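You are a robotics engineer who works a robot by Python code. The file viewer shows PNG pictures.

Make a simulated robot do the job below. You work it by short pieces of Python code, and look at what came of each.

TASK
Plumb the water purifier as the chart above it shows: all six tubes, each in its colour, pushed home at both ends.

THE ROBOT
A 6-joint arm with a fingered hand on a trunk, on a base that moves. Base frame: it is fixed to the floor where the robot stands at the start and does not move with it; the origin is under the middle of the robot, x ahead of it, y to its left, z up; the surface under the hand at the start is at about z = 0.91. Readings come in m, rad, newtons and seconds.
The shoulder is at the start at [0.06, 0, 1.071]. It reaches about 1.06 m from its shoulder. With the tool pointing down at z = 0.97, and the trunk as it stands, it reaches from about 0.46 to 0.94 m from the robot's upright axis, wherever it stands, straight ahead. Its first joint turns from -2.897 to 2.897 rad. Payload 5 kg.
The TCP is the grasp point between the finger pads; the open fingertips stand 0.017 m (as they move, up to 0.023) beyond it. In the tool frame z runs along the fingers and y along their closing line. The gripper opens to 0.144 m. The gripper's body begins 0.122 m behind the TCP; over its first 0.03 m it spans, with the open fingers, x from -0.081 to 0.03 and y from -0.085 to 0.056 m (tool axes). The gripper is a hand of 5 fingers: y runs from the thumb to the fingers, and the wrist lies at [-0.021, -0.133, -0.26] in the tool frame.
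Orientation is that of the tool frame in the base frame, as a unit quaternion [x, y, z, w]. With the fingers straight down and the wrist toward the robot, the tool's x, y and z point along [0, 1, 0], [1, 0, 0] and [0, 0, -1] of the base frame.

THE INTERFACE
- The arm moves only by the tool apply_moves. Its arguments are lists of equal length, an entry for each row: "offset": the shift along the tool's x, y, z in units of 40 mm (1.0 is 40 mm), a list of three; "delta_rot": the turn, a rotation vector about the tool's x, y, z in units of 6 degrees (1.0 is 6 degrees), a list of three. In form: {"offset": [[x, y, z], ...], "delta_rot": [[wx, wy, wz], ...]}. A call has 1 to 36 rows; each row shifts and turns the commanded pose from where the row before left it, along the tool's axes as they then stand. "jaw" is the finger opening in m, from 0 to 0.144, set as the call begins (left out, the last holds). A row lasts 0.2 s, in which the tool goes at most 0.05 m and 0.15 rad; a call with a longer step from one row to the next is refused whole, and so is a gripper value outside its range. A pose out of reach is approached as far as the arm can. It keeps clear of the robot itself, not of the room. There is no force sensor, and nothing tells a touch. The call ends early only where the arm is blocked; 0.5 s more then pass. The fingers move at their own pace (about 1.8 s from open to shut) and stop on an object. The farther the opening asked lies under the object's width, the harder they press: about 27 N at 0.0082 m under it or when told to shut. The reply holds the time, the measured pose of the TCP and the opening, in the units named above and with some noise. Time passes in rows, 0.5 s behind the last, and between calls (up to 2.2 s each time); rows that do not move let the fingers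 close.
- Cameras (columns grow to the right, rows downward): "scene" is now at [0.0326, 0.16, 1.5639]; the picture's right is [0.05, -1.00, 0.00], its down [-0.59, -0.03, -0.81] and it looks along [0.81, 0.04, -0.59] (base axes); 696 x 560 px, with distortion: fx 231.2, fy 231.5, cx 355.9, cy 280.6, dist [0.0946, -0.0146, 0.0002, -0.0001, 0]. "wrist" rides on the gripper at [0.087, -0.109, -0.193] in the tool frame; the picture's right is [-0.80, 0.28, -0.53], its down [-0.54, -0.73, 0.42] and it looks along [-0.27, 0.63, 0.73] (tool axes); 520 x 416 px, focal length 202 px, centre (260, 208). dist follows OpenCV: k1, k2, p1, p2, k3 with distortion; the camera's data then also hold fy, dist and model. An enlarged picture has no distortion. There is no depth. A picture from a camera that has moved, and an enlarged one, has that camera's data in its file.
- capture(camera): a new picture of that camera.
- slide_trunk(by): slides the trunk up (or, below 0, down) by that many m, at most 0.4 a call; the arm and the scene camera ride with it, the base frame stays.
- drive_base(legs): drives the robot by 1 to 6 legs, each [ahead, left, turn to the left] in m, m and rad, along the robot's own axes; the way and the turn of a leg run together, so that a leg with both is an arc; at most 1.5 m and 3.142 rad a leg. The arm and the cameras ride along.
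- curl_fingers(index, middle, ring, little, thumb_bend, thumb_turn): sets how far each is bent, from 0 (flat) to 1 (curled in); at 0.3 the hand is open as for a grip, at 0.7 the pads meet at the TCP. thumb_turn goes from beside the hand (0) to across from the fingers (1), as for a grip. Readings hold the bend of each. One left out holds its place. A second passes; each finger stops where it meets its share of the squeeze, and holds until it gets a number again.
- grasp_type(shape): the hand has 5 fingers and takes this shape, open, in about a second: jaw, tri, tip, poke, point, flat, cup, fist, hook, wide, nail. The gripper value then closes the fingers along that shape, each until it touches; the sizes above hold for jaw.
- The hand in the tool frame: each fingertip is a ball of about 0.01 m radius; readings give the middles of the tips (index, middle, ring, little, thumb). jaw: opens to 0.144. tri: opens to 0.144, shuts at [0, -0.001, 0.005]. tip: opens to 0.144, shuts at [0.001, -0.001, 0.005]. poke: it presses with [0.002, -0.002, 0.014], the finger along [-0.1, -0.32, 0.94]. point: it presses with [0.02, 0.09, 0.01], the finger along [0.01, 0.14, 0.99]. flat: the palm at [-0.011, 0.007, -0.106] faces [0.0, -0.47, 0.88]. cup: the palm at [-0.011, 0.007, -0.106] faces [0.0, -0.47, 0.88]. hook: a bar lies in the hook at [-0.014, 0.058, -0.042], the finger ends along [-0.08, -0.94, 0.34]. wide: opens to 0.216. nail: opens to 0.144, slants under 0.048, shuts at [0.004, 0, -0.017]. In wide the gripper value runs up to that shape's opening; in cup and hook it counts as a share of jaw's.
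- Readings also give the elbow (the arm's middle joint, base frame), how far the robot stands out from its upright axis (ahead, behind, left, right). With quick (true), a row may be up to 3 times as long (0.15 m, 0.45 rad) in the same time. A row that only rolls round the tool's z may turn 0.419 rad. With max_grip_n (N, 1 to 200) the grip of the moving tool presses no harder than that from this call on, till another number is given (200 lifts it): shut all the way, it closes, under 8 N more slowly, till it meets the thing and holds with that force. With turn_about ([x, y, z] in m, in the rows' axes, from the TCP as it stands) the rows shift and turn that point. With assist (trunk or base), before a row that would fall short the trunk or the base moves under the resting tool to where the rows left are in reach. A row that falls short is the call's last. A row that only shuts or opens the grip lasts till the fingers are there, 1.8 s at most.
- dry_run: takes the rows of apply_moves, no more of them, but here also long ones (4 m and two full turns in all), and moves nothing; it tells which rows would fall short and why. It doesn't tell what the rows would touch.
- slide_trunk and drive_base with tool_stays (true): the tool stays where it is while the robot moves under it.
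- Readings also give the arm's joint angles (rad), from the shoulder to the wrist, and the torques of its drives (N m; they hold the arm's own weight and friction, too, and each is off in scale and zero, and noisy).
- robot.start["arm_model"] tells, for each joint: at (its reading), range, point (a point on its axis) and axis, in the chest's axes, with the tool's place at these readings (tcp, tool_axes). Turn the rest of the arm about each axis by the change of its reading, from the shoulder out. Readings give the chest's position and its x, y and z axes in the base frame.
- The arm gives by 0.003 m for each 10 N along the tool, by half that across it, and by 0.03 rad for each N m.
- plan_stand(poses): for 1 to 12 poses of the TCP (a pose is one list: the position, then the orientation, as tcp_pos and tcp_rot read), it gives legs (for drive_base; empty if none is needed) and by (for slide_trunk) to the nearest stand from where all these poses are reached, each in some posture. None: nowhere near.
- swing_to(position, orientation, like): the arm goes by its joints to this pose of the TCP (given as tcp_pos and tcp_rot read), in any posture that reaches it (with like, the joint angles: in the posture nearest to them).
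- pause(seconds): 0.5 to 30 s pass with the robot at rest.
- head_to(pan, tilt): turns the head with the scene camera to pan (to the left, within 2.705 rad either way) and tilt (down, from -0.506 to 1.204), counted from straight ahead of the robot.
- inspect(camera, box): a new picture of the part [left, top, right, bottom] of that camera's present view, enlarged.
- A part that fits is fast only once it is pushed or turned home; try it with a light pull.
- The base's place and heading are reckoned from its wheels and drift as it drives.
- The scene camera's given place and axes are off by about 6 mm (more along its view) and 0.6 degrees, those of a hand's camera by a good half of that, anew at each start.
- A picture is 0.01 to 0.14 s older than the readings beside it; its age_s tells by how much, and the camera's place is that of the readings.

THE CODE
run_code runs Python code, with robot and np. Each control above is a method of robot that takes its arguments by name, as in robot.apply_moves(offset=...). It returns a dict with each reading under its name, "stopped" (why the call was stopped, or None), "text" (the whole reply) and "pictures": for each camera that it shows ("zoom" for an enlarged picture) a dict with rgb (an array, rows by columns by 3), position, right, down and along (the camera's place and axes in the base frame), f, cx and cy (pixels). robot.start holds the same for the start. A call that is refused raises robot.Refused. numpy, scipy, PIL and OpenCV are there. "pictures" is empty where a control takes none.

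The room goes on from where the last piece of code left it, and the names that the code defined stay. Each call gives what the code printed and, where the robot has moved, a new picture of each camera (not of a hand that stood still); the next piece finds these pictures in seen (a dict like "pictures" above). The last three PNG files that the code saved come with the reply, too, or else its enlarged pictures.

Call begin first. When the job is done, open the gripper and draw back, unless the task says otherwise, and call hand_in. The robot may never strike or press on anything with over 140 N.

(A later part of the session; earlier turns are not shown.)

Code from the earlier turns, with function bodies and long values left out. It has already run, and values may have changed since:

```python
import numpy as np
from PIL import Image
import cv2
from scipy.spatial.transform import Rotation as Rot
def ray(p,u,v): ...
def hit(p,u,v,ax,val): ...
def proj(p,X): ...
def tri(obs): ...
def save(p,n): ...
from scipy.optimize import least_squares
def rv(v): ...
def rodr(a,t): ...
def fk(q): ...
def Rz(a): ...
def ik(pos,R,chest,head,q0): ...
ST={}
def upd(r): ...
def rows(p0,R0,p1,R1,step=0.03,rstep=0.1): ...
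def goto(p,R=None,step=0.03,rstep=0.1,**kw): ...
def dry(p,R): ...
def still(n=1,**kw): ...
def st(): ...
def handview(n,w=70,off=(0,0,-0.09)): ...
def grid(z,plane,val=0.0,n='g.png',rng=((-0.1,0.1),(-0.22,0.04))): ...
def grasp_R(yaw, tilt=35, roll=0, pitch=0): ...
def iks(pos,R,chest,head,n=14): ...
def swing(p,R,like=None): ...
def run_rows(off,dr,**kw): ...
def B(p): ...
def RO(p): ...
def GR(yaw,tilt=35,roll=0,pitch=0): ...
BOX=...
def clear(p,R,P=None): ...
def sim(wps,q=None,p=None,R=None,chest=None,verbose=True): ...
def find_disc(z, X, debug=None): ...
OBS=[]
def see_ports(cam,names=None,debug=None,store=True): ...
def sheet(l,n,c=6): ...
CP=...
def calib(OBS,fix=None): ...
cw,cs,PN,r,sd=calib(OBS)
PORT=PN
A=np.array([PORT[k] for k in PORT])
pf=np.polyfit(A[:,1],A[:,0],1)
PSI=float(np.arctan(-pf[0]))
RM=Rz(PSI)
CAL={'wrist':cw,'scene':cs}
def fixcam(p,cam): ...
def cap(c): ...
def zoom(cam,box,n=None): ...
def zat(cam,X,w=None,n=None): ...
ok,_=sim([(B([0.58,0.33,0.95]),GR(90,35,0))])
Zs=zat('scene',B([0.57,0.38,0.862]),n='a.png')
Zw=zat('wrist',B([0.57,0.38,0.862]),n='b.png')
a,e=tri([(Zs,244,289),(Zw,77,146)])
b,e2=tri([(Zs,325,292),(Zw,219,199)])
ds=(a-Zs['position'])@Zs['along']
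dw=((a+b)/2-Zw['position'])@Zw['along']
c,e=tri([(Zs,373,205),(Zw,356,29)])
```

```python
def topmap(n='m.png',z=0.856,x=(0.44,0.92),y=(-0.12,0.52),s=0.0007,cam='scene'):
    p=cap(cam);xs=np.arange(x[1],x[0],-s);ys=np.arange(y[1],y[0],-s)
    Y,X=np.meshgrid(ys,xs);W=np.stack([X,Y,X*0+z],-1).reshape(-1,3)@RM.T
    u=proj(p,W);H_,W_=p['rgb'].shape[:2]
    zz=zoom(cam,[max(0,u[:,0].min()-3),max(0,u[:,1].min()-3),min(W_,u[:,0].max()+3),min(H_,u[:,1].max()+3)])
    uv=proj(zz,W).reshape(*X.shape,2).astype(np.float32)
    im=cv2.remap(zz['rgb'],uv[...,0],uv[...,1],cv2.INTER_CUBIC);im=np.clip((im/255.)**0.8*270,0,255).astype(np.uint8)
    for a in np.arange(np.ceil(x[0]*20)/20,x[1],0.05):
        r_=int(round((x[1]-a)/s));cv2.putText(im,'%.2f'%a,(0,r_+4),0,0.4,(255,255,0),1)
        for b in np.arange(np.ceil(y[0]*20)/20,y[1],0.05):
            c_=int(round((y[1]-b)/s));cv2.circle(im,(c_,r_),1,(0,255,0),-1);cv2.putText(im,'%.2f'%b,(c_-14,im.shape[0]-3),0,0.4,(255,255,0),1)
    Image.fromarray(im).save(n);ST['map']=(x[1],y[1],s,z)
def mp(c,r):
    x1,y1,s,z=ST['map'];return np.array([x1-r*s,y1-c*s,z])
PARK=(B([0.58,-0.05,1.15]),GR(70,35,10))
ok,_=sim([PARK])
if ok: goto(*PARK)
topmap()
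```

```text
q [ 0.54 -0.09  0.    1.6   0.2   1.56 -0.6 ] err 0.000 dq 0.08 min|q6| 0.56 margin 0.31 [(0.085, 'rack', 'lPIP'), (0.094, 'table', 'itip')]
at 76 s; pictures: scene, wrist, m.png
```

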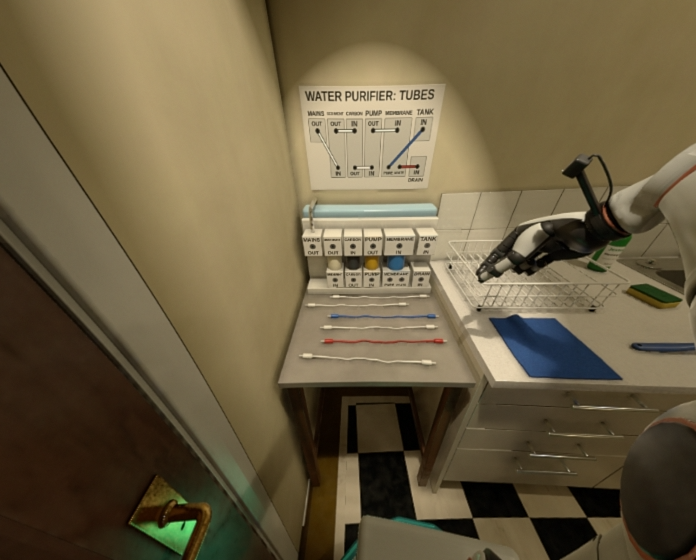

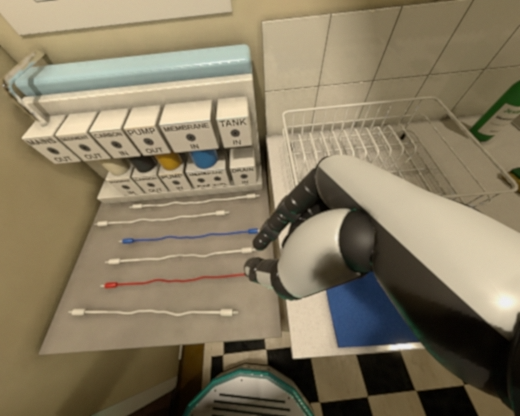

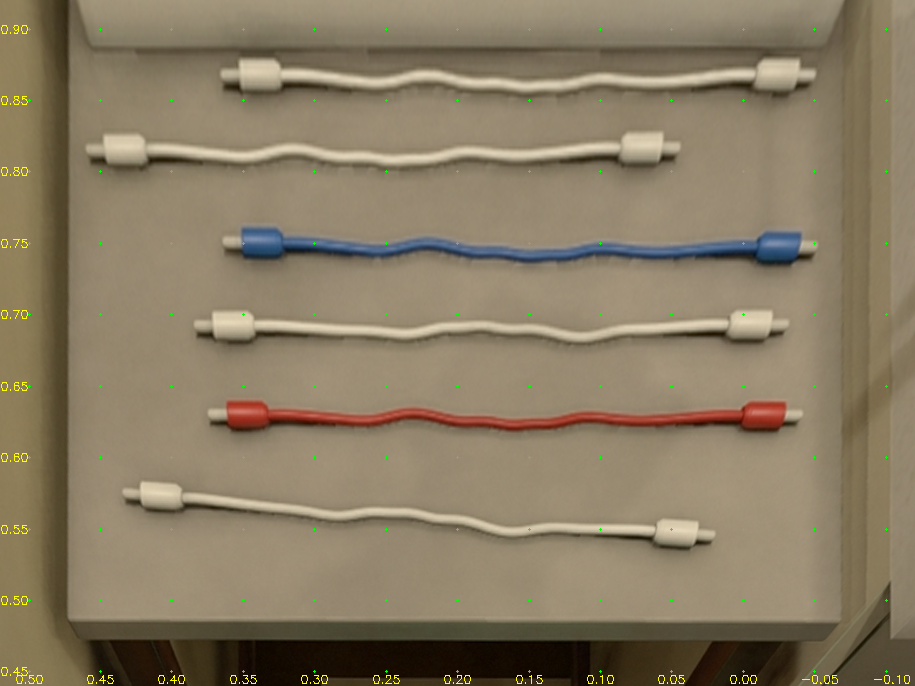

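```python
BOX.update({'table':([0.485,-0.07,0.8],[1,0.49,0.85]),'blocks':([0.89,-0.045,0.85],[1,0.455,1.115]),'plinth':([0.888,-0.06,0.85],[1,0.46,0.88]),'plate':([0.935,-0.06,0.85],[1,0.46,1.18]),'pipe':([0.905,0.40,1.1],[1,0.43,1.23]),'counter':([0.45,-2,0],[1,-0.085,0.912]),'wall':([-2,0.49,0],[2,1,3]),'back':([1.0,-3,0],[2,1,3])})
PROF_B=[(0,0.008),(-0.024,0.008),(-0.028,0.0052)];PROF_S=[(0,0.0033),(0.0125,0.0033),(0.014,0.0021)]
def basis(a):
    e=np.cross(a,[0.3,0.5,0.81]);e/=np.linalg.norm(e);return e,np.cross(a,e)
ANG=np.linspace(0,2*np.pi,72,endpoint=False)
def ring_pts(prof): return np.array([[s,r*np.cos(t),r*np.sin(t)] for s,r in prof for t in ANG])
def outline(z,F,a,step=3.0):
    e1,e2=basis(a);M=np.array([a,e1,e2]);hs=[]
    for prof in (PROF_B,PROF_S):
        L=ring_pts(prof);u=proj(z,F+L@M);h=cv2.convexHull(u.astype(np.float32),returnPoints=False)[:,0];hs.append((L[h],u[h]))
    P=[];N=[];tag=[]
    for i,(L,u) in enumerate(hs):
        c=u.mean(0);acc=0;oth=hs[1-i][1].astype(np.float32)
        for j in range(len(u)):
            k=(j+1)%len(u);d=u[k]-u[j];l=np.linalg.norm(d)
            if l<1e-9: continue
            n=np.array([d[1],-d[0]])/l;n=n if n@(u[j]-c)>0 else -n
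            while acc<l:
                t=acc/l;uu=u[j]+t*d
                if cv2.pointPolygonTest(oth,(float(uu[0]),float(uu[1])),True)<-1.5: P.append(L[j]+t*(L[k]-L[j]));N.append(n);tag.append(i)
                acc+=step
            acc-=l
    return np.array(P),np.array(N),np.array(tag)
def occluded(z,X,balls):
    o=z['position'];d=X-o;L=np.linalg.norm(d,axis=1);d=d/L[:,None];m=np.zeros(len(X),bool)
    for b in balls:
        t=d@(b[:3]-o);m|=(np.linalg.norm(o+d*t[:,None]-b[:3],axis=1)<b[3])&(t<L+0.003)
    return m
def fitplug(views,F,a,ranges=(0.003,0.002,0.0012,0.0008,0.0006),prior=None,n='f.png',smin=-0.0275,show=True):
    F=np.array(F,float);a=np.array(a,float);a/=np.linalg.norm(a);F0,a0=F.copy(),a.copy()
    ims=[cv2.GaussianBlur(np.sqrt(z['rgb'].astype(np.float32)+8)*16,(0,0),1.0) for z in views]
    for rg in ranges:
        data=[];e1,e2=basis(a);M=np.array([a,e1,e2])
        for z,im in zip(views,ims):
            sc=z['f']/((F-z['position'])@z['along']);L,N,tag=outline(z,F,a,max(1.5,sc*0.0006));k=L[:,0]>smin;L,N=L[k],N[k]
            if 'balls' in z: k=~occluded(z,F+L@M,z['balls']);L,N=L[k],N[k]
            if len(L)==0: continue
            u=proj(z,F+L@M);ts=np.arange(-rg*sc-1,rg*sc+1.01,0.25)
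            g=(u[:,None]+N[:,None]*ts[None,:,None]).astype(np.float32)
            pr=cv2.remap(im,g[...,0],g[...,1],cv2.INTER_CUBIC,borderMode=cv2.BORDER_REPLICATE)
            gr=np.zeros(pr.shape[:2]);gr[:,2:-2]=np.linalg.norm(pr[:,4:]-pr[:,:-4],axis=2)
            j=(gr*np.exp(-0.5*(ts/(rg*sc*1.2))**2)).argmax(1);w=np.clip(gr[np.arange(len(j)),j]/6,0,1)**2
            data.append((z,L,N,u+N*ts[j][:,None],w,sc))
        def res(x):
            Rr=rv(x[3]*e1+x[4]*e2);out=[]
            for z,L,N,tg,w,sc in data: out.append(((proj(z,F+x[:3]+L@M@Rr.T)-tg)*N).sum(1)/sc/0.00025*w)
            out.append((F+x[:3]-F0)/0.004);out.append((Rr@a-a0)/0.1)
            if prior: out.append(prior(F+x[:3],Rr@a))
            return np.concatenate(out)
        s=least_squares(res,np.zeros(5),loss='cauchy',x_scale=[1e-3]*3+[0.05]*2);F=F+s.x[:3];a=rv(s.x[3]*e1+s.x[4]*e2)@a
    if show: overlay(views,F,a,n)
    return F,a
def overlay(views,F,a,n='f.png',half=0.03,extra=()):
    e1,e2=basis(a);M=np.array([a,e1,e2]);tiles=[]
    for z in views:
        sc=z['f']/((F-z['position'])@z['along']);c=proj(z,F-0.004*a);k=400/(2*half*sc)
        A_=np.array([[k,0,200-k*c[0]],[0,k,200-k*c[1]]]);im=cv2.warpAffine(z['rgb'],A_,(400,400),flags=cv2.INTER_CUBIC);im=np.clip((im/255.)**0.7*270,0,255).astype(np.uint8)
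        L,N,_=outline(z,F,a,sc*0.0012)
        for u in proj(z,F+L@M): cv2.circle(im,tuple(np.round(A_@np.r_[u,1]).astype(int).tolist()),1,(0,255,0),-1)
        for X in extra: cv2.drawMarker(im,tuple(np.round(A_@np.r_[proj(z,X),1]).astype(int).tolist()),(255,0,255),cv2.MARKER_CROSS,10,1)
        tiles.append(im)
    sheet(tiles,n,min(3,len(tiles)))
def desc(F,a):
    ar=RO(a);return 'F %s yaw %.1f pitch %.1f'%(RO(F),np.degrees(np.arctan2(ar[1],ar[0])),np.degrees(np.arcsin(ar[2])))
F=B([0.630,0.3605,0.857]);V=[zat('scene',F),zat('wrist',F)]
ok,_=sim([(B([0.66,0.26,0.96]),GR(60,35,0))])
goto(B([0.66,0.26,0.96]),GR(60,35,0));still(2)
V.append(zat('wrist',F))
F,a=fitplug(V,F,B([0,1,0]));print(desc(F,a))
```

```text
q [-0.4  -0.17  0.    2.2  -0.47  0.32  1.24] err 0.000 dq 0.33 min|q6| 0.32 margin 0.36 [(0.075, 'rack', 'lPIP'), (0.096, 'table', 'itip')]
F [0.629  0.3601 0.8557] yaw 89.5 pitch 1.5
at 80 s; pictures: scene, wrist, f.png
```

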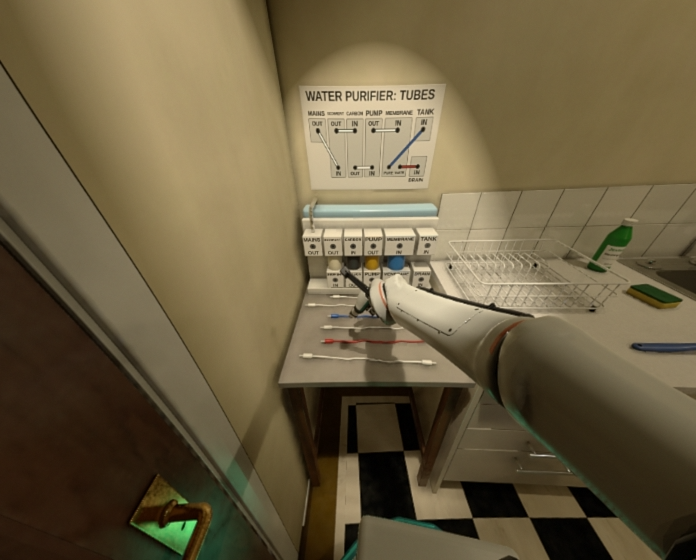

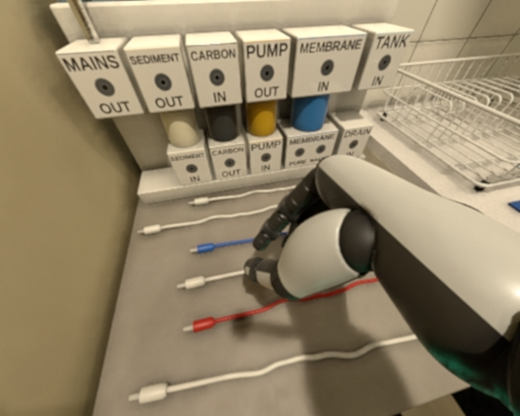

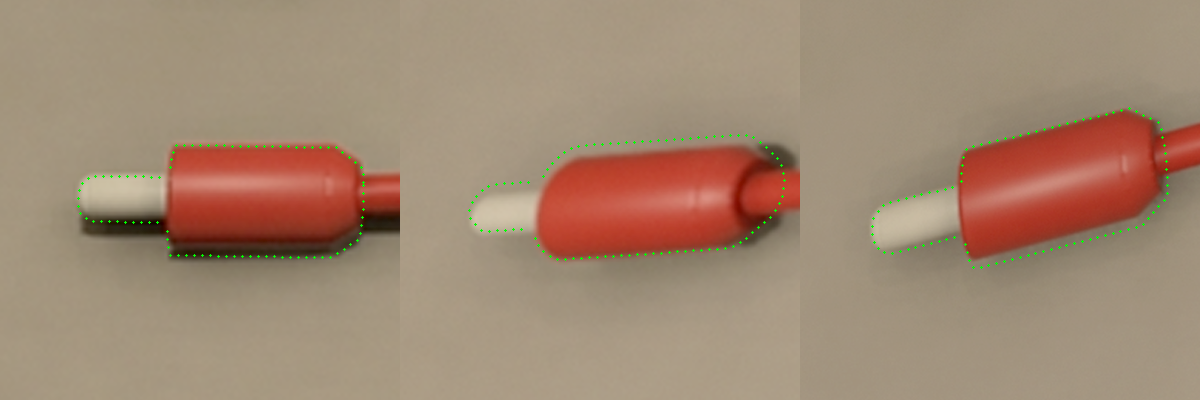

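```python
PROF_B=[(0,0.0075),(-0.0245,0.0075),(-0.0285,0.0048)];PROF_S=[(0,0.0032),(0.0122,0.0032),(0.0135,0.0021)]
def feats(z,col):
    im=cv2.GaussianBlur(z['rgb'].astype(np.float32),(0,0),0.9);g=im.mean(2)
    if col=='red': b=(im[...,0]-1.25*(im[...,1]+im[...,2])/2)*0.8
    elif col=='blue': b=(im[...,2]-0.75*im[...,0])*0.8
    else: b=g
    return np.dstack([b,g]).astype(np.float32)
def fitplug(views,F,a,col='white',ranges=(0.003,0.002,0.0012,0.0008,0.0006),prior=None,n='f.png',smin=-0.0275,show=True,rise=0.4):
    F=np.array(F,float);a=np.array(a,float);a/=np.linalg.norm(a);F0,a0=F.copy(),a.copy()
    ims=[feats(z,col) for z in views]
    for rg in ranges:
        data=[];e1,e2=basis(a);M=np.array([a,e1,e2])
        for z,im in zip(views,ims):
            sc=z['f']/((F-z['position'])@z['along']);L,N,tag=outline(z,F,a,max(1.5,sc*0.0006));k=L[:,0]>smin;L,N,tag=L[k],N[k],tag[k]
            if 'balls' in z: k=~occluded(z,F+L@M,z['balls']);L,N,tag=L[k],N[k],tag[k]
            if len(L)==0: continue
            u=proj(z,F+L@M);ts=np.arange(-rg*sc-1,rg*sc+1.01,0.25)
            g=(u[:,None]+N[:,None]*ts[None,:,None]).astype(np.float32)
            pr=cv2.remap(im,g[...,0],g[...,1],cv2.INTER_CUBIC,borderMode=cv2.BORDER_REPLICATE)
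            pr=np.where(tag[:,None]==0,pr[...,0],pr[...,1])
            gr=np.zeros(pr.shape[:2]);gr[:,2:-2]=pr[:,:-4]-pr[:,4:]
            gr=np.maximum(gr,-gr*rise*((tag[:,None]==1)|(col=='white')))
            j=(gr*np.exp(-0.5*(ts/(rg*sc*1.2))**2)).argmax(1);w=np.clip(gr[np.arange(len(j)),j]/4,0,1)**2
            data.append((z,L,N,u+N*ts[j][:,None],w,sc))
        def res(x):
            Rr=rv(x[3]*e1+x[4]*e2);out=[]
            for z,L,N,tg,w,sc in data: out.append(((proj(z,F+x[:3]+L@M@Rr.T)-tg)*N).sum(1)/sc/0.0003*w)
            out.append((F+x[:3]-F0)/0.004);out.append((Rr@a-a0)/0.1)
            if prior: out.append(prior(F+x[:3],Rr@a))
            return np.concatenate(out)
        s=least_squares(res,np.zeros(5),loss='cauchy',x_scale=[1e-3]*3+[0.05]*2);F=F+s.x[:3];a=rv(s.x[3]*e1+s.x[4]*e2)@a
    if show: overlay(views,F,a,n)
    return F,a
F,a=fitplug(V,F,B([0,1,0]),'red');print(desc(F,a))
F6=B([0.573,0.4206,0.857]);F6,a6=fitplug([Zs,Zw,zat('wrist',F6)],F6,B([0.05,1,0]),n='g.png');print(desc(F6,a6))
```

```text
F [0.6289 0.3601 0.8567] yaw 89.1 pitch -0.6
F [0.5735 0.4202 0.8561] yaw 85.9 pitch -0.1
at 80 s; pictures: f.png, g.png
```

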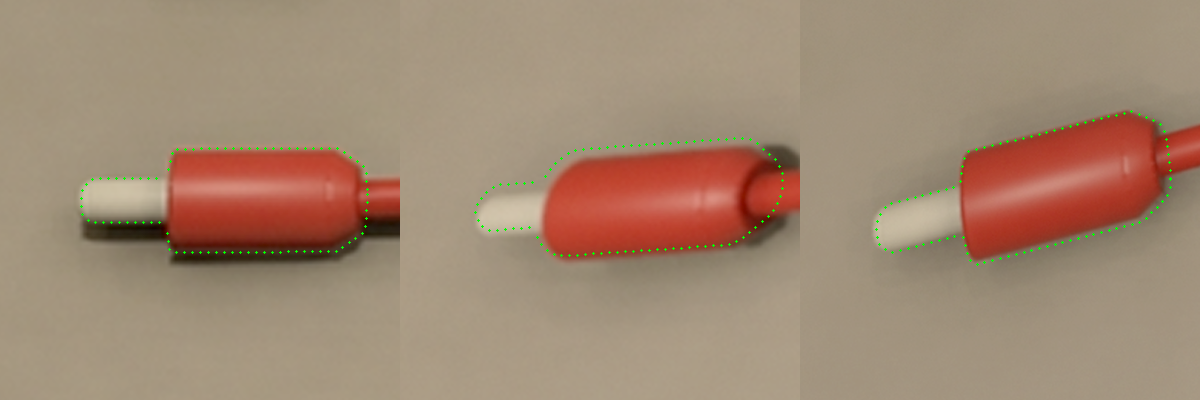

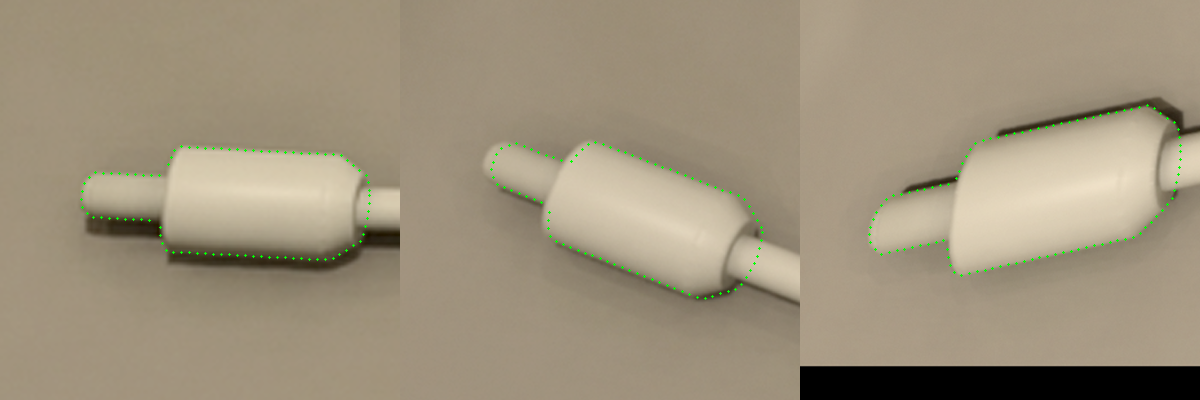

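```python
PINCH=np.array([0.0006,-0.0008,0.005])
def settle(p,R,tol=0.0007,n=3):
    for i in range(n):
        still(1)
        e=np.linalg.norm(ST['p']-p);er=np.linalg.norm(Rot.from_matrix(ST['R'].T@R).as_rotvec())
        if e<tol and er<0.005: break
        goto(p,R)
    return e,er
def go(p,R,step=0.03,rstep=0.1,minclear=-0.004,verbose=False,**kw):
    ok,_=sim([(p,R)],verbose=verbose)
    if not ok:
        sim([(p,R)]);raise RuntimeError('path not ok')
    goto(p,R,step,rstep,**kw)
    if ST['bad']: raise RuntimeError('move fell short')
def pick_pose(F,a,tilt=35,s=0.015,zc=0.8598,roll=0):
    ar=RO(a);yaw=np.degrees(np.arctan2(ar[1],ar[0]));R=GR(yaw,tilt,roll);c=F-s*a;c=np.array([c[0],c[1],zc]) if zc else c
    return c-R@PINCH,R
Fr,ar=F,a
pg,Rg=pick_pose(Fr,ar)
sim([(pg+[0,0,0.04],Rg),(pg,Rg)])
go(pg+[0,0,0.04],Rg,jaw=0.036);go(pg+[0,0,0.012],Rg,step=0.015);print(settle(pg+[0,0,0.012],Rg));print(ST['r']['opening'],ST['r']['fingertips'])
V=[zat('scene',Fr),zat('wrist',Fr)];overlay(V,Fr,ar,'f.png',half=0.05,extra=[ST['p']+ST['R']@np.array(ST['r']['fingertips'][i]) for i in (0,4)])
```

```text
q [-0.37 -0.01  0.    2.19  1.03  0.39 -0.62] err 0.000 dq 0.40 min|q6| 0.24 margin 0.35 [(0.039, 'table', 'itip'), (0.134, 'wall', 'itip')]
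q [-0.37  0.05  0.    2.23  1.34  0.36 -0.93] err 0.000 dq 0.16 min|q6| 0.36 margin 0.34 [(-0.001, 'table', 'itip'), (0.134, 'wall', 'itip')]
(np.float64(0.00107522125802131), np.float64(0.0015969665716300172))
0.0324 [[0.0003, 0.0267, 0.0064], [-0.0123, -0.0051, -0.0677], [-0.0352, -0.0098, -0.0788], [-0.0511, -0.0119, -0.088], [0.0001, -0.029, 0.0032]]
at 86 s; pictures: scene, wrist, f.png
```

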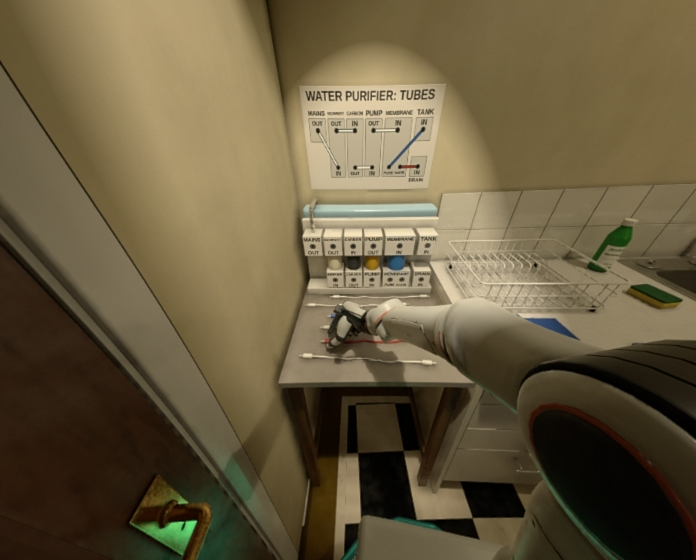

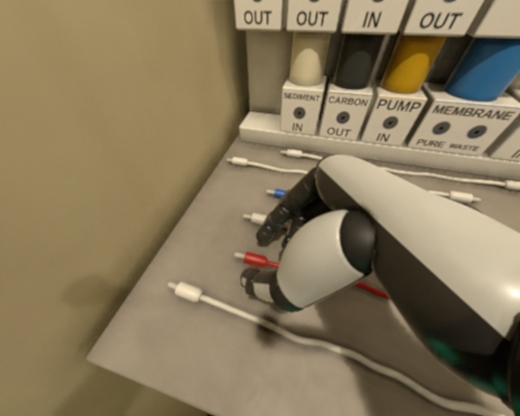

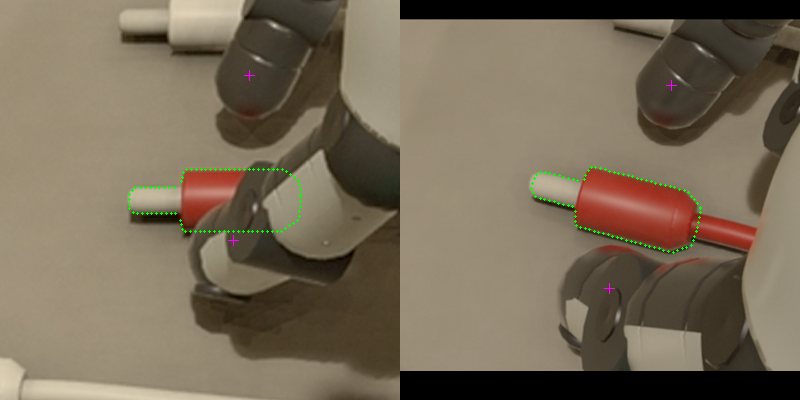

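```python
for dz in [0.004,0.002,0.0]:
    goto(pg+[0,0,dz],Rg,step=0.005);r=still(1);print(dz,(ST['p']-pg).round(4),r['joint torques'],r['fingertips'][0],r['fingertips'][4])
r=still(1,jaw=0.0,max_grip_n=15);r=still(2);print(r['opening'],r['fingertips'],ST['p']-pg)
V=[zat('scene',Fr),zat('wrist',Fr)];overlay(V,Fr,ar,'f.png',half=0.04,extra=[ST['p']+ST['R']@np.array(ST['r']['fingertips'][i]) for i in (0,4)])
```

```text
0.004 [-0.0017 -0.0017  0.0039] [-0.34, -23.61, 0.61, -16.6, 0.57, 0.22, -0.1] [0.0003, 0.0267, 0.0064] [0.0018, -0.0278, 0.0044]
0.002 [-0.0002 -0.0009  0.004 ] [-0.97, -21.89, 0.6, -14.56, 0.4, -0.15, -0.24] [0.0006, 0.0276, 0.0059] [0.0003, -0.03, 0.0035]
0.0 [-0.0006  0.0004  0.0027] [-0.84, -15.82, 0.6, -11.51, -0.38, -0.51, -0.44] [0.0013, 0.0234, 0.0049] [0.0023, -0.0268, 0.0045]
0.0201 [[0.0025, 0.0133, 0.0036], [-0.012, -0.0047, -0.0752], [-0.0352, -0.0091, -0.0858], [-0.0515, -0.01, -0.0942], [0.0043, -0.0161, 0.0023]] [0.     0.0015 0.001 ]
at 91 s; pictures: scene, wrist, f.png
```

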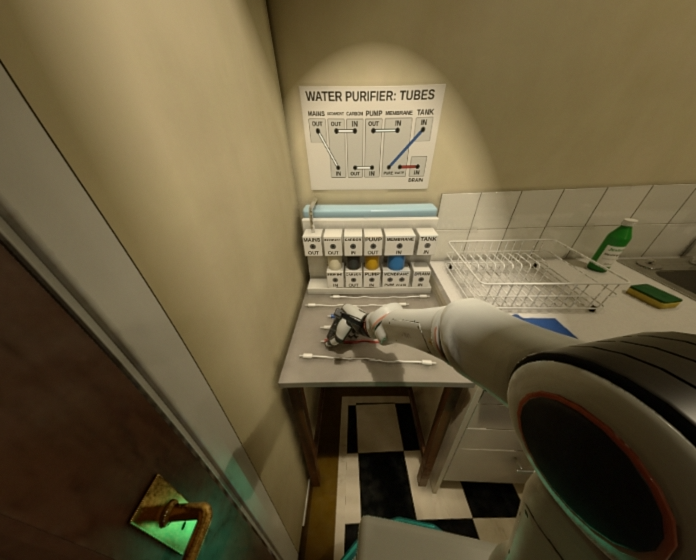

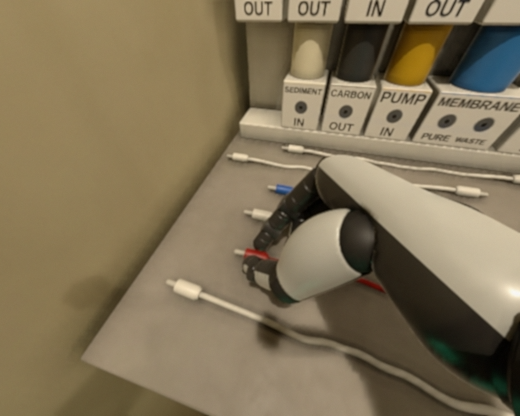

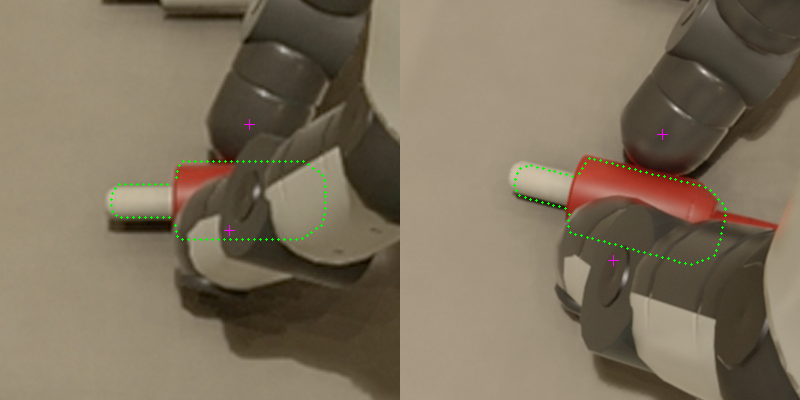

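```python
goto(pg+[0,0,0.03],Rg,step=0.006);r=still(2);print(r['opening'],r['fingertips'][0],r['fingertips'][4],r['bend'])
Fh=Fr+[0,0,0.028]
V=[zat('scene',Fh),zat('wrist',Fh)];overlay(V,Fh,ar,'f.png',half=0.04,extra=[ST['p']+ST['R']@np.array(ST['r']['fingertips'][i]) for i in (0,4)])
```

```text
0.0 [0.0014, 0.0071, 0.0064] [0.0009, -0.0082, 0.0041] [0.7, 0.99, 1.0, 1.0, 0.7, 1.0]
at 93 s; pictures: scene, wrist, f.png
```

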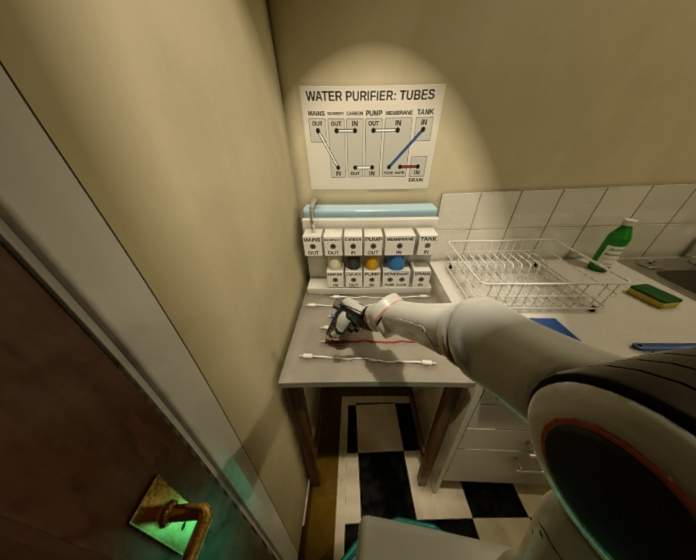

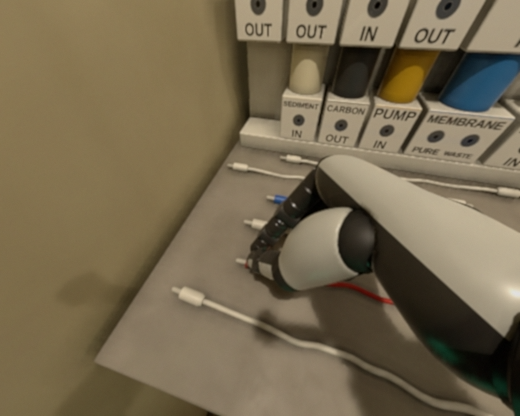

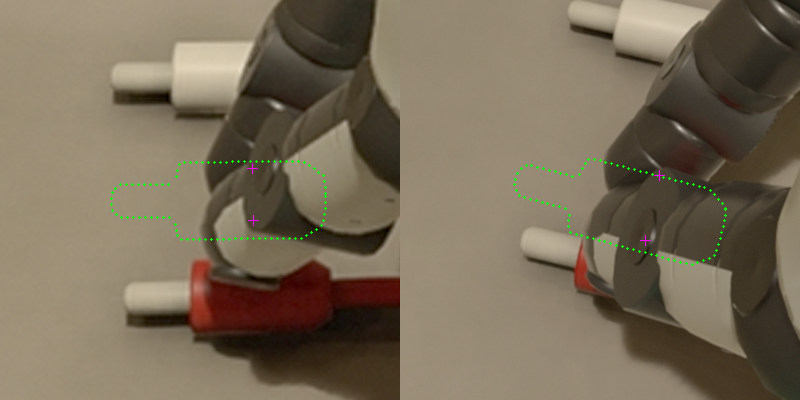

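```python
go(pg+[0,0,0.10],Rg,jaw=0.03)
pv=B([0.60,0.22,1.05]);Rv=GR(15,0.1,10,pitch=-15)
sim([(B([0.6,0.22,1.0]),GR(45,20,10)),(pv,Rv)])
go(B([0.6,0.22,1.0]),GR(45,20,10));go(pv,Rv)
def tipview(n):
    z=zat('scene',ST['p']+ST['R']@[0,0,-0.02]);im=np.clip((z['rgb']/255.)**0.6*270,0,255).astype(np.uint8)
    for i in (0,4): cv2.drawMarker(im,tuple(np.round(proj(z,ST['p']+ST['R']@np.array(ST['r']['fingertips'][i]))).astype(int).tolist()),(255,0,255),cv2.MARKER_CROSS,10,1)
    for yy in np.arange(-0.06,0.061,0.01):
        for zz in np.arange(-0.04,0.021,0.01): cv2.circle(im,tuple(np.round(proj(z,ST['p']+ST['R']@[0,yy,zz])).astype(int).tolist()),1,(255,0,0) if abs(zz)<1e-6 or abs(yy)<1e-6 else (0,255,0),-1)
    Image.fromarray(im[100:460,120:580]).resize((920,720),Image.BICUBIC).save(n)
r=still(3,jaw=0.015);print(r['opening'],r['fingertips']);tipview('a.png')
upd(robot.grasp_type(shape='nail'))
r=still(3,jaw=0.028);print(r['opening'],r['fingertips']);tipview('b.png')
r=still(3,jaw=0.012);print(r['opening'],r['fingertips']);tipview('c.png')
```

```text
q [-0.46 -0.22  0.    2.01 -0.67  1.06  1.14] err 0.000 dq 0.27 min|q6| 0.48 margin 0.44 [(0.102, 'table', 'itip'), (0.145, 'wall', 'ttip')]
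q [-0.55  0.35  0.    1.19 -1.4   2.45  0.63] err 0.000 dq 0.22 min|q6| 1.22 margin 0.41 [(0.113, 'wall', 'j6'), (0.137, 'table', 'itip')]
0.0154 [[0.001, 0.0167, 0.0066], [-0.0131, -0.0049, -0.0669], [-0.0362, -0.0104, -0.0787], [-0.0525, -0.0112, -0.0879], [-0.0004, -0.0182, 0.0041]]
0.0302 [[0.0023, 0.0241, -0.0164], [-0.0118, -0.0062, -0.0674], [-0.0346, -0.0103, -0.0783], [-0.0507, -0.0119, -0.0879], [0.0038, -0.0289, -0.0182]]
0.0113 [[0.0053, 0.0159, -0.0157], [-0.0121, -0.0049, -0.0674], [-0.0352, -0.0094, -0.0791], [-0.0507, -0.0119, -0.0879], [0.0027, -0.0171, -0.0182]]
at 106 s; pictures: scene, wrist, a.png, b.png, c.png
```

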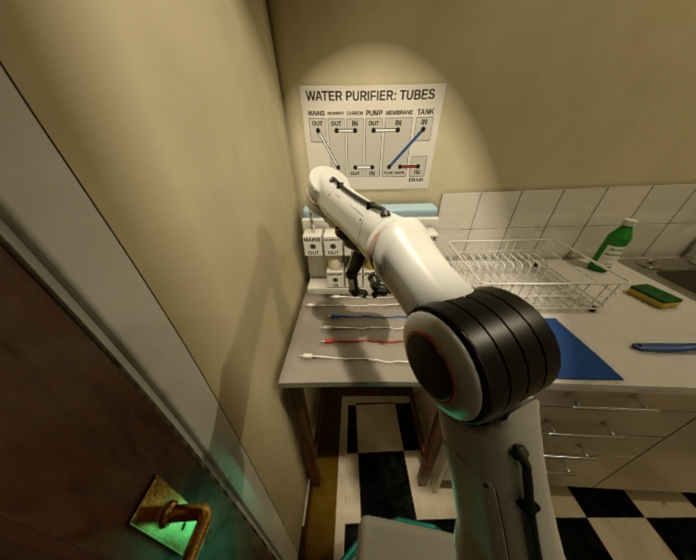

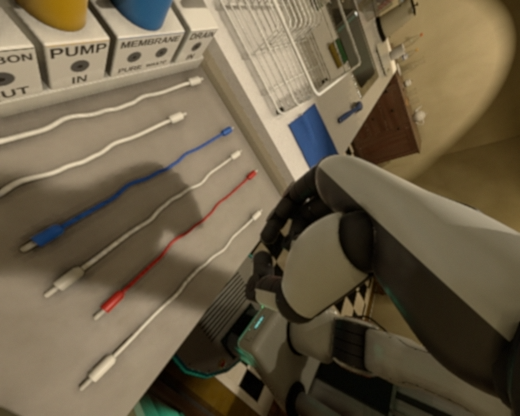

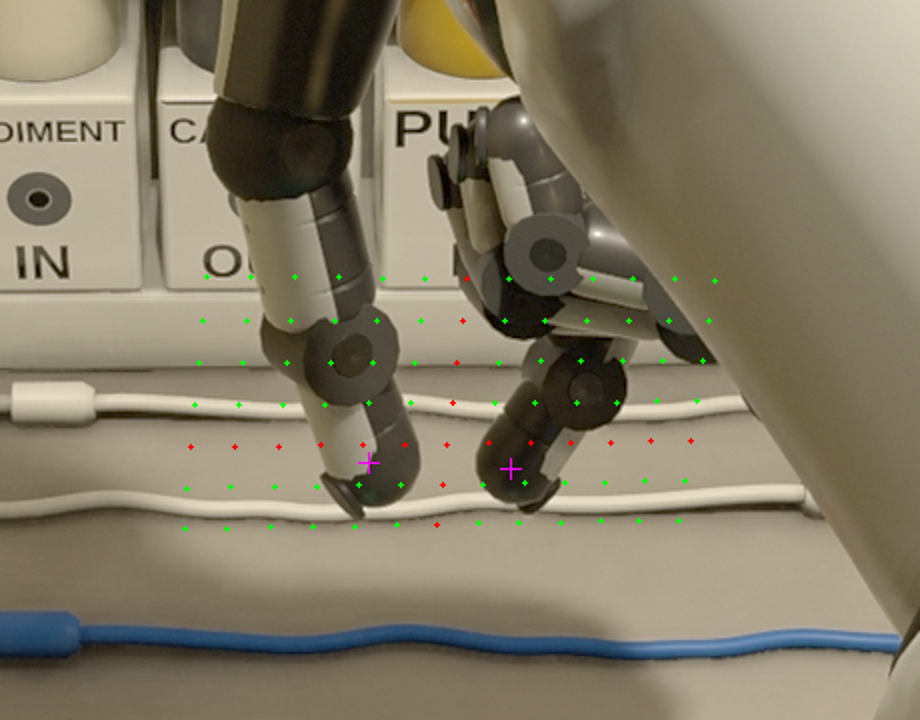

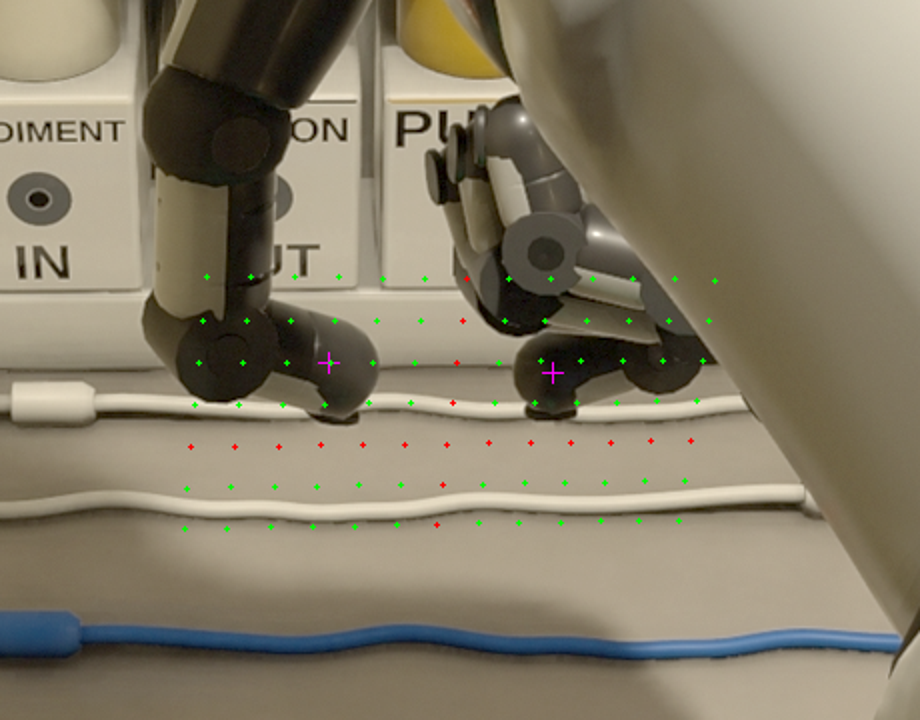

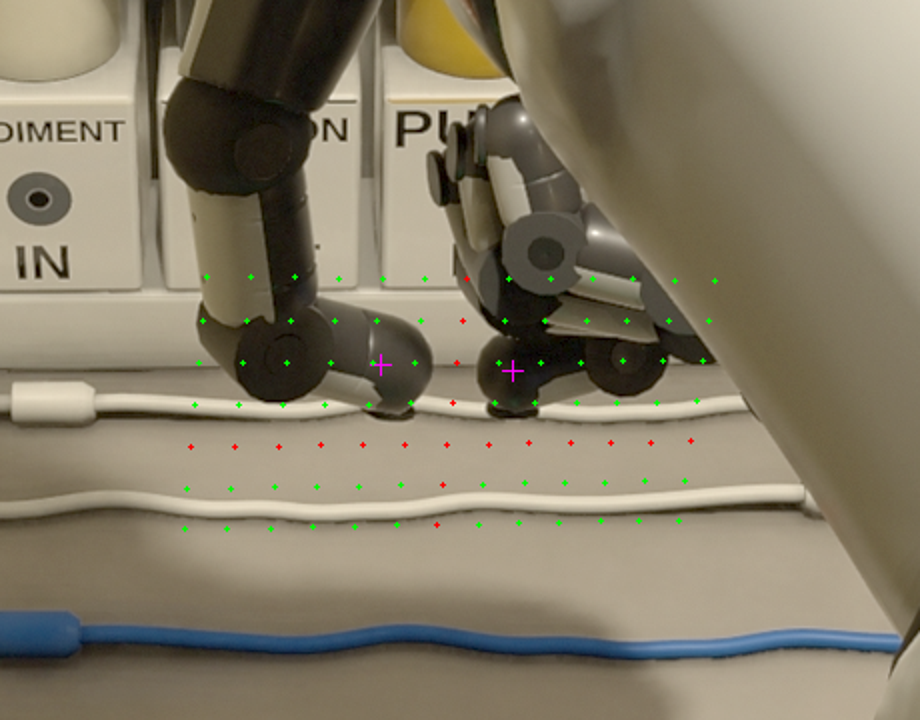

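```python
def nudge(d,step=0.004,w=None,about=None,**kw):
    R=ST['R'];R1=R if w is None else rv(w)@R;d=np.array(d,float)
    if w is not None and about is not None: d=d+(about+rv(w)@(ST['p']-about))-ST['p']
    off,dr=rows(ST['p'],R,ST['p']+d,R1,step,0.05);return run_rows(off,dr,**kw)
def tips(): 
    f=np.array(ST['r']['fingertips']);return f[0],f[4]
go(B([0.6,0.22,1.0]),GR(45,20,10),jaw=0.027)
F,a=fitplug([zat('scene',Fr),zat('wrist',Fr)],Fr,ar,'red',ranges=(0.005,0.003,0.002,0.001,0.0006),n='g.png');print(desc(F,a));Fr,ar=F,a
PINCH=np.array([0.0035,-0.0015,-0.017])
pg,Rg=pick_pose(Fr,ar,tilt=28,s=0.014,zc=0.862)
go(pg+[0,0,0.04],Rg);go(pg+[0,0,0.008],Rg,step=0.01);print(settle(pg+[0,0,0.008],Rg))
for i in range(5):
    nudge([0,0,-0.0015]);r=still(1);print(i,(ST['p']-pg).round(4),r['joint torques'],*tips())
V=[zat('scene',Fr),zat('wrist',Fr)];overlay(V,Fr,ar,'f.png',half=0.04,extra=[ST['p']+ST['R']@t for t in tips()])
```

```text
F [0.6309 0.3615 0.8546] yaw 91.5 pitch 0.3
(np.float64(0.0017532216299671422), np.float64(0.005595446378271829))
0 [0.001  0.0003 0.0086] [0.07, -27.46, 0.64, -18.68, 0.65, -0.6, 0.09] [ 0.004   0.0243 -0.016 ] [ 0.0035 -0.0254 -0.0181]
1 [-0.0002  0.0009  0.0059] [-0.09, -27.9, 0.49, -18.56, 0.87, -0.6, 0.02] [ 0.004   0.0243 -0.016 ] [ 0.0035 -0.0254 -0.0181]
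2 [0.     0.0005 0.0032] [0.0, -28.24, 0.65, -18.44, 0.64, -0.55, 0.09] [ 0.004   0.0243 -0.016 ] [ 0.0035 -0.0254 -0.0181]
3 [-0.0012  0.0007  0.0037] [0.0, -27.64, 0.6, -18.75, 0.76, -0.45, 0.07] [ 0.004   0.0243 -0.016 ] [ 0.0035 -0.0254 -0.0181]
4 [0.0003 0.0013 0.0021] [0.0, -27.84, 0.55, -18.28, 0.79, -0.52, 0.0] [ 0.004   0.0243 -0.016 ] [ 0.0035 -0.0254 -0.0181]
at 119 s; pictures: scene, wrist, g.png, f.png
```

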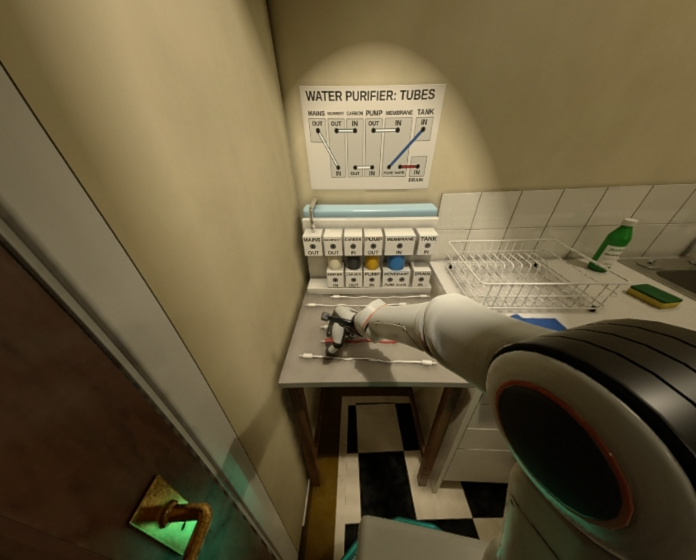

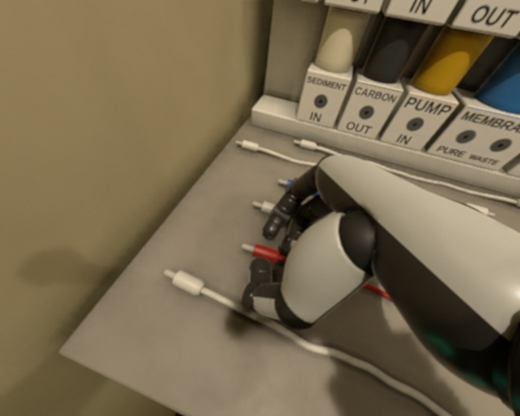

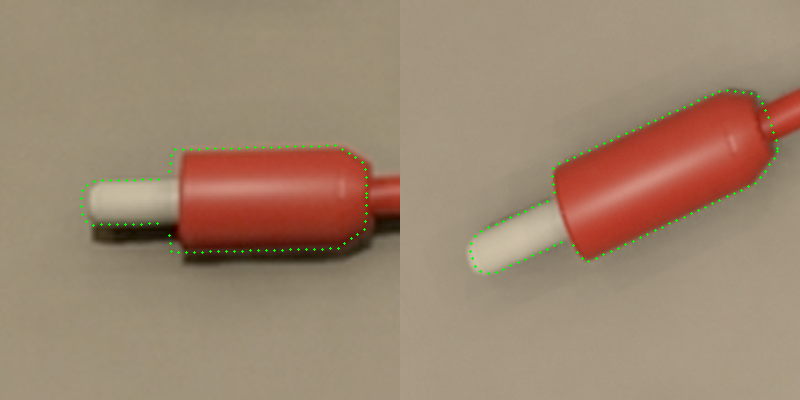

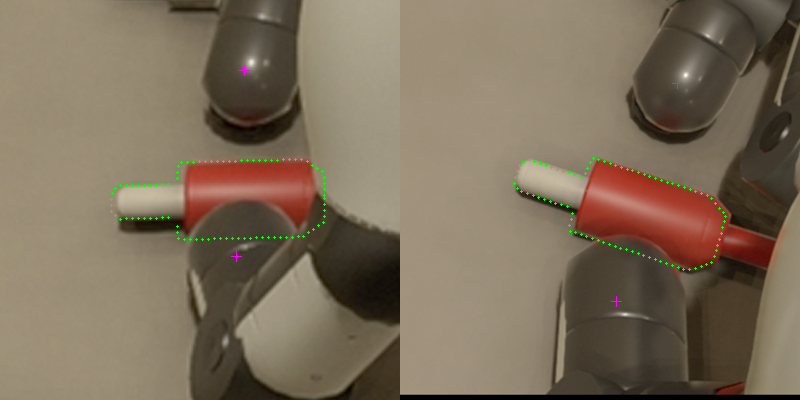

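```python
def touch(n=6,dz=0.001,th=1.0):
    r0=still(1);t0=np.array(r0['joint torques']);f0=np.r_[tips()]
    for i in range(n):
        nudge([0,0,-dz]);r=still(1);t=np.array(r['joint torques'])-t0;df=np.abs(np.r_[tips()]-f0).max()
        print(i,RO(ST['p']+ST['R']@PINCH),t.round(2),*tips())
        if df>0.0006 or t[3]>th: break
touch()
V=[zat('scene',Fr),zat('wrist',Fr)];overlay(V,Fr,ar,'f.png',half=0.07,extra=[ST['p']+ST['R']@t for t in tips()])
```

```text
0 [0.6316 0.347  0.8617] [ 0.13  0.24  0.28 -0.18 -0.11  0.02  0.05] [ 0.004   0.0243 -0.016 ] [ 0.0035 -0.0254 -0.0181]
1 [0.6323 0.3479 0.8625] [ 0.29  1.71  0.01  1.71 -0.33 -0.03 -0.01] [ 0.0028  0.0238 -0.016 ] [ 0.0035 -0.0254 -0.0181]
at 121 s; pictures: scene, wrist, f.png
```

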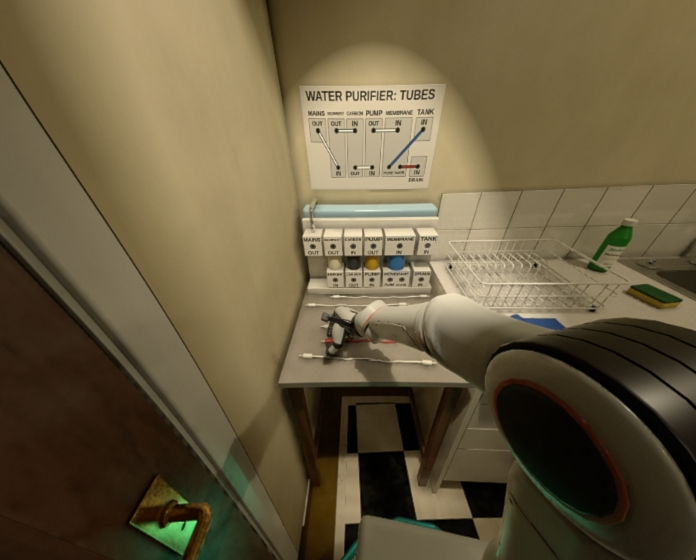

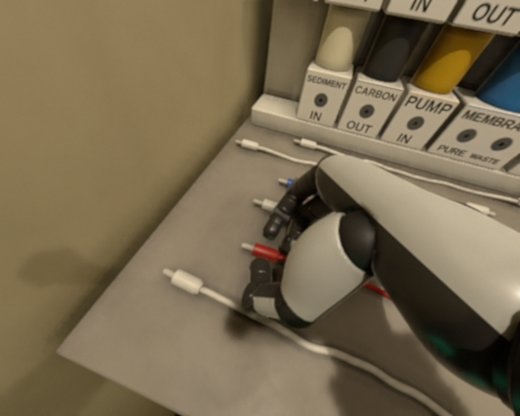

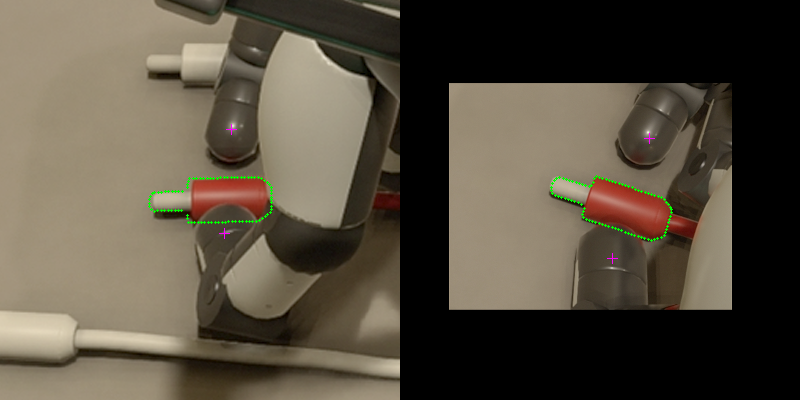

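```python
r=still(1,jaw=0.0,max_grip_n=5);r=still(3);print(r['opening'],*tips())
V=[zat('scene',Fr),zat('wrist',Fr)];overlay(V,Fr,ar,'g.png',half=0.04,extra=[ST['p']+ST['R']@t for t in tips()])
nudge([0,0,0.024],step=0.006);r=still(3);print(r['opening'],*tips())
Fh=Fr+[0,0,0.024]
V=[zat('scene',Fh),zat('wrist',Fh)];overlay(V,Fh,ar,'f.png',half=0.04,extra=[ST['p']+ST['R']@t for t in tips()])
```

```text
0.0094 [ 0.0047  0.0136 -0.0162] [ 0.0027 -0.0179 -0.0177]
0.0001 [ 0.0048  0.0056 -0.0157] [ 0.0033 -0.0093 -0.0183]
at 125 s; pictures: scene, wrist, g.png, f.png
```

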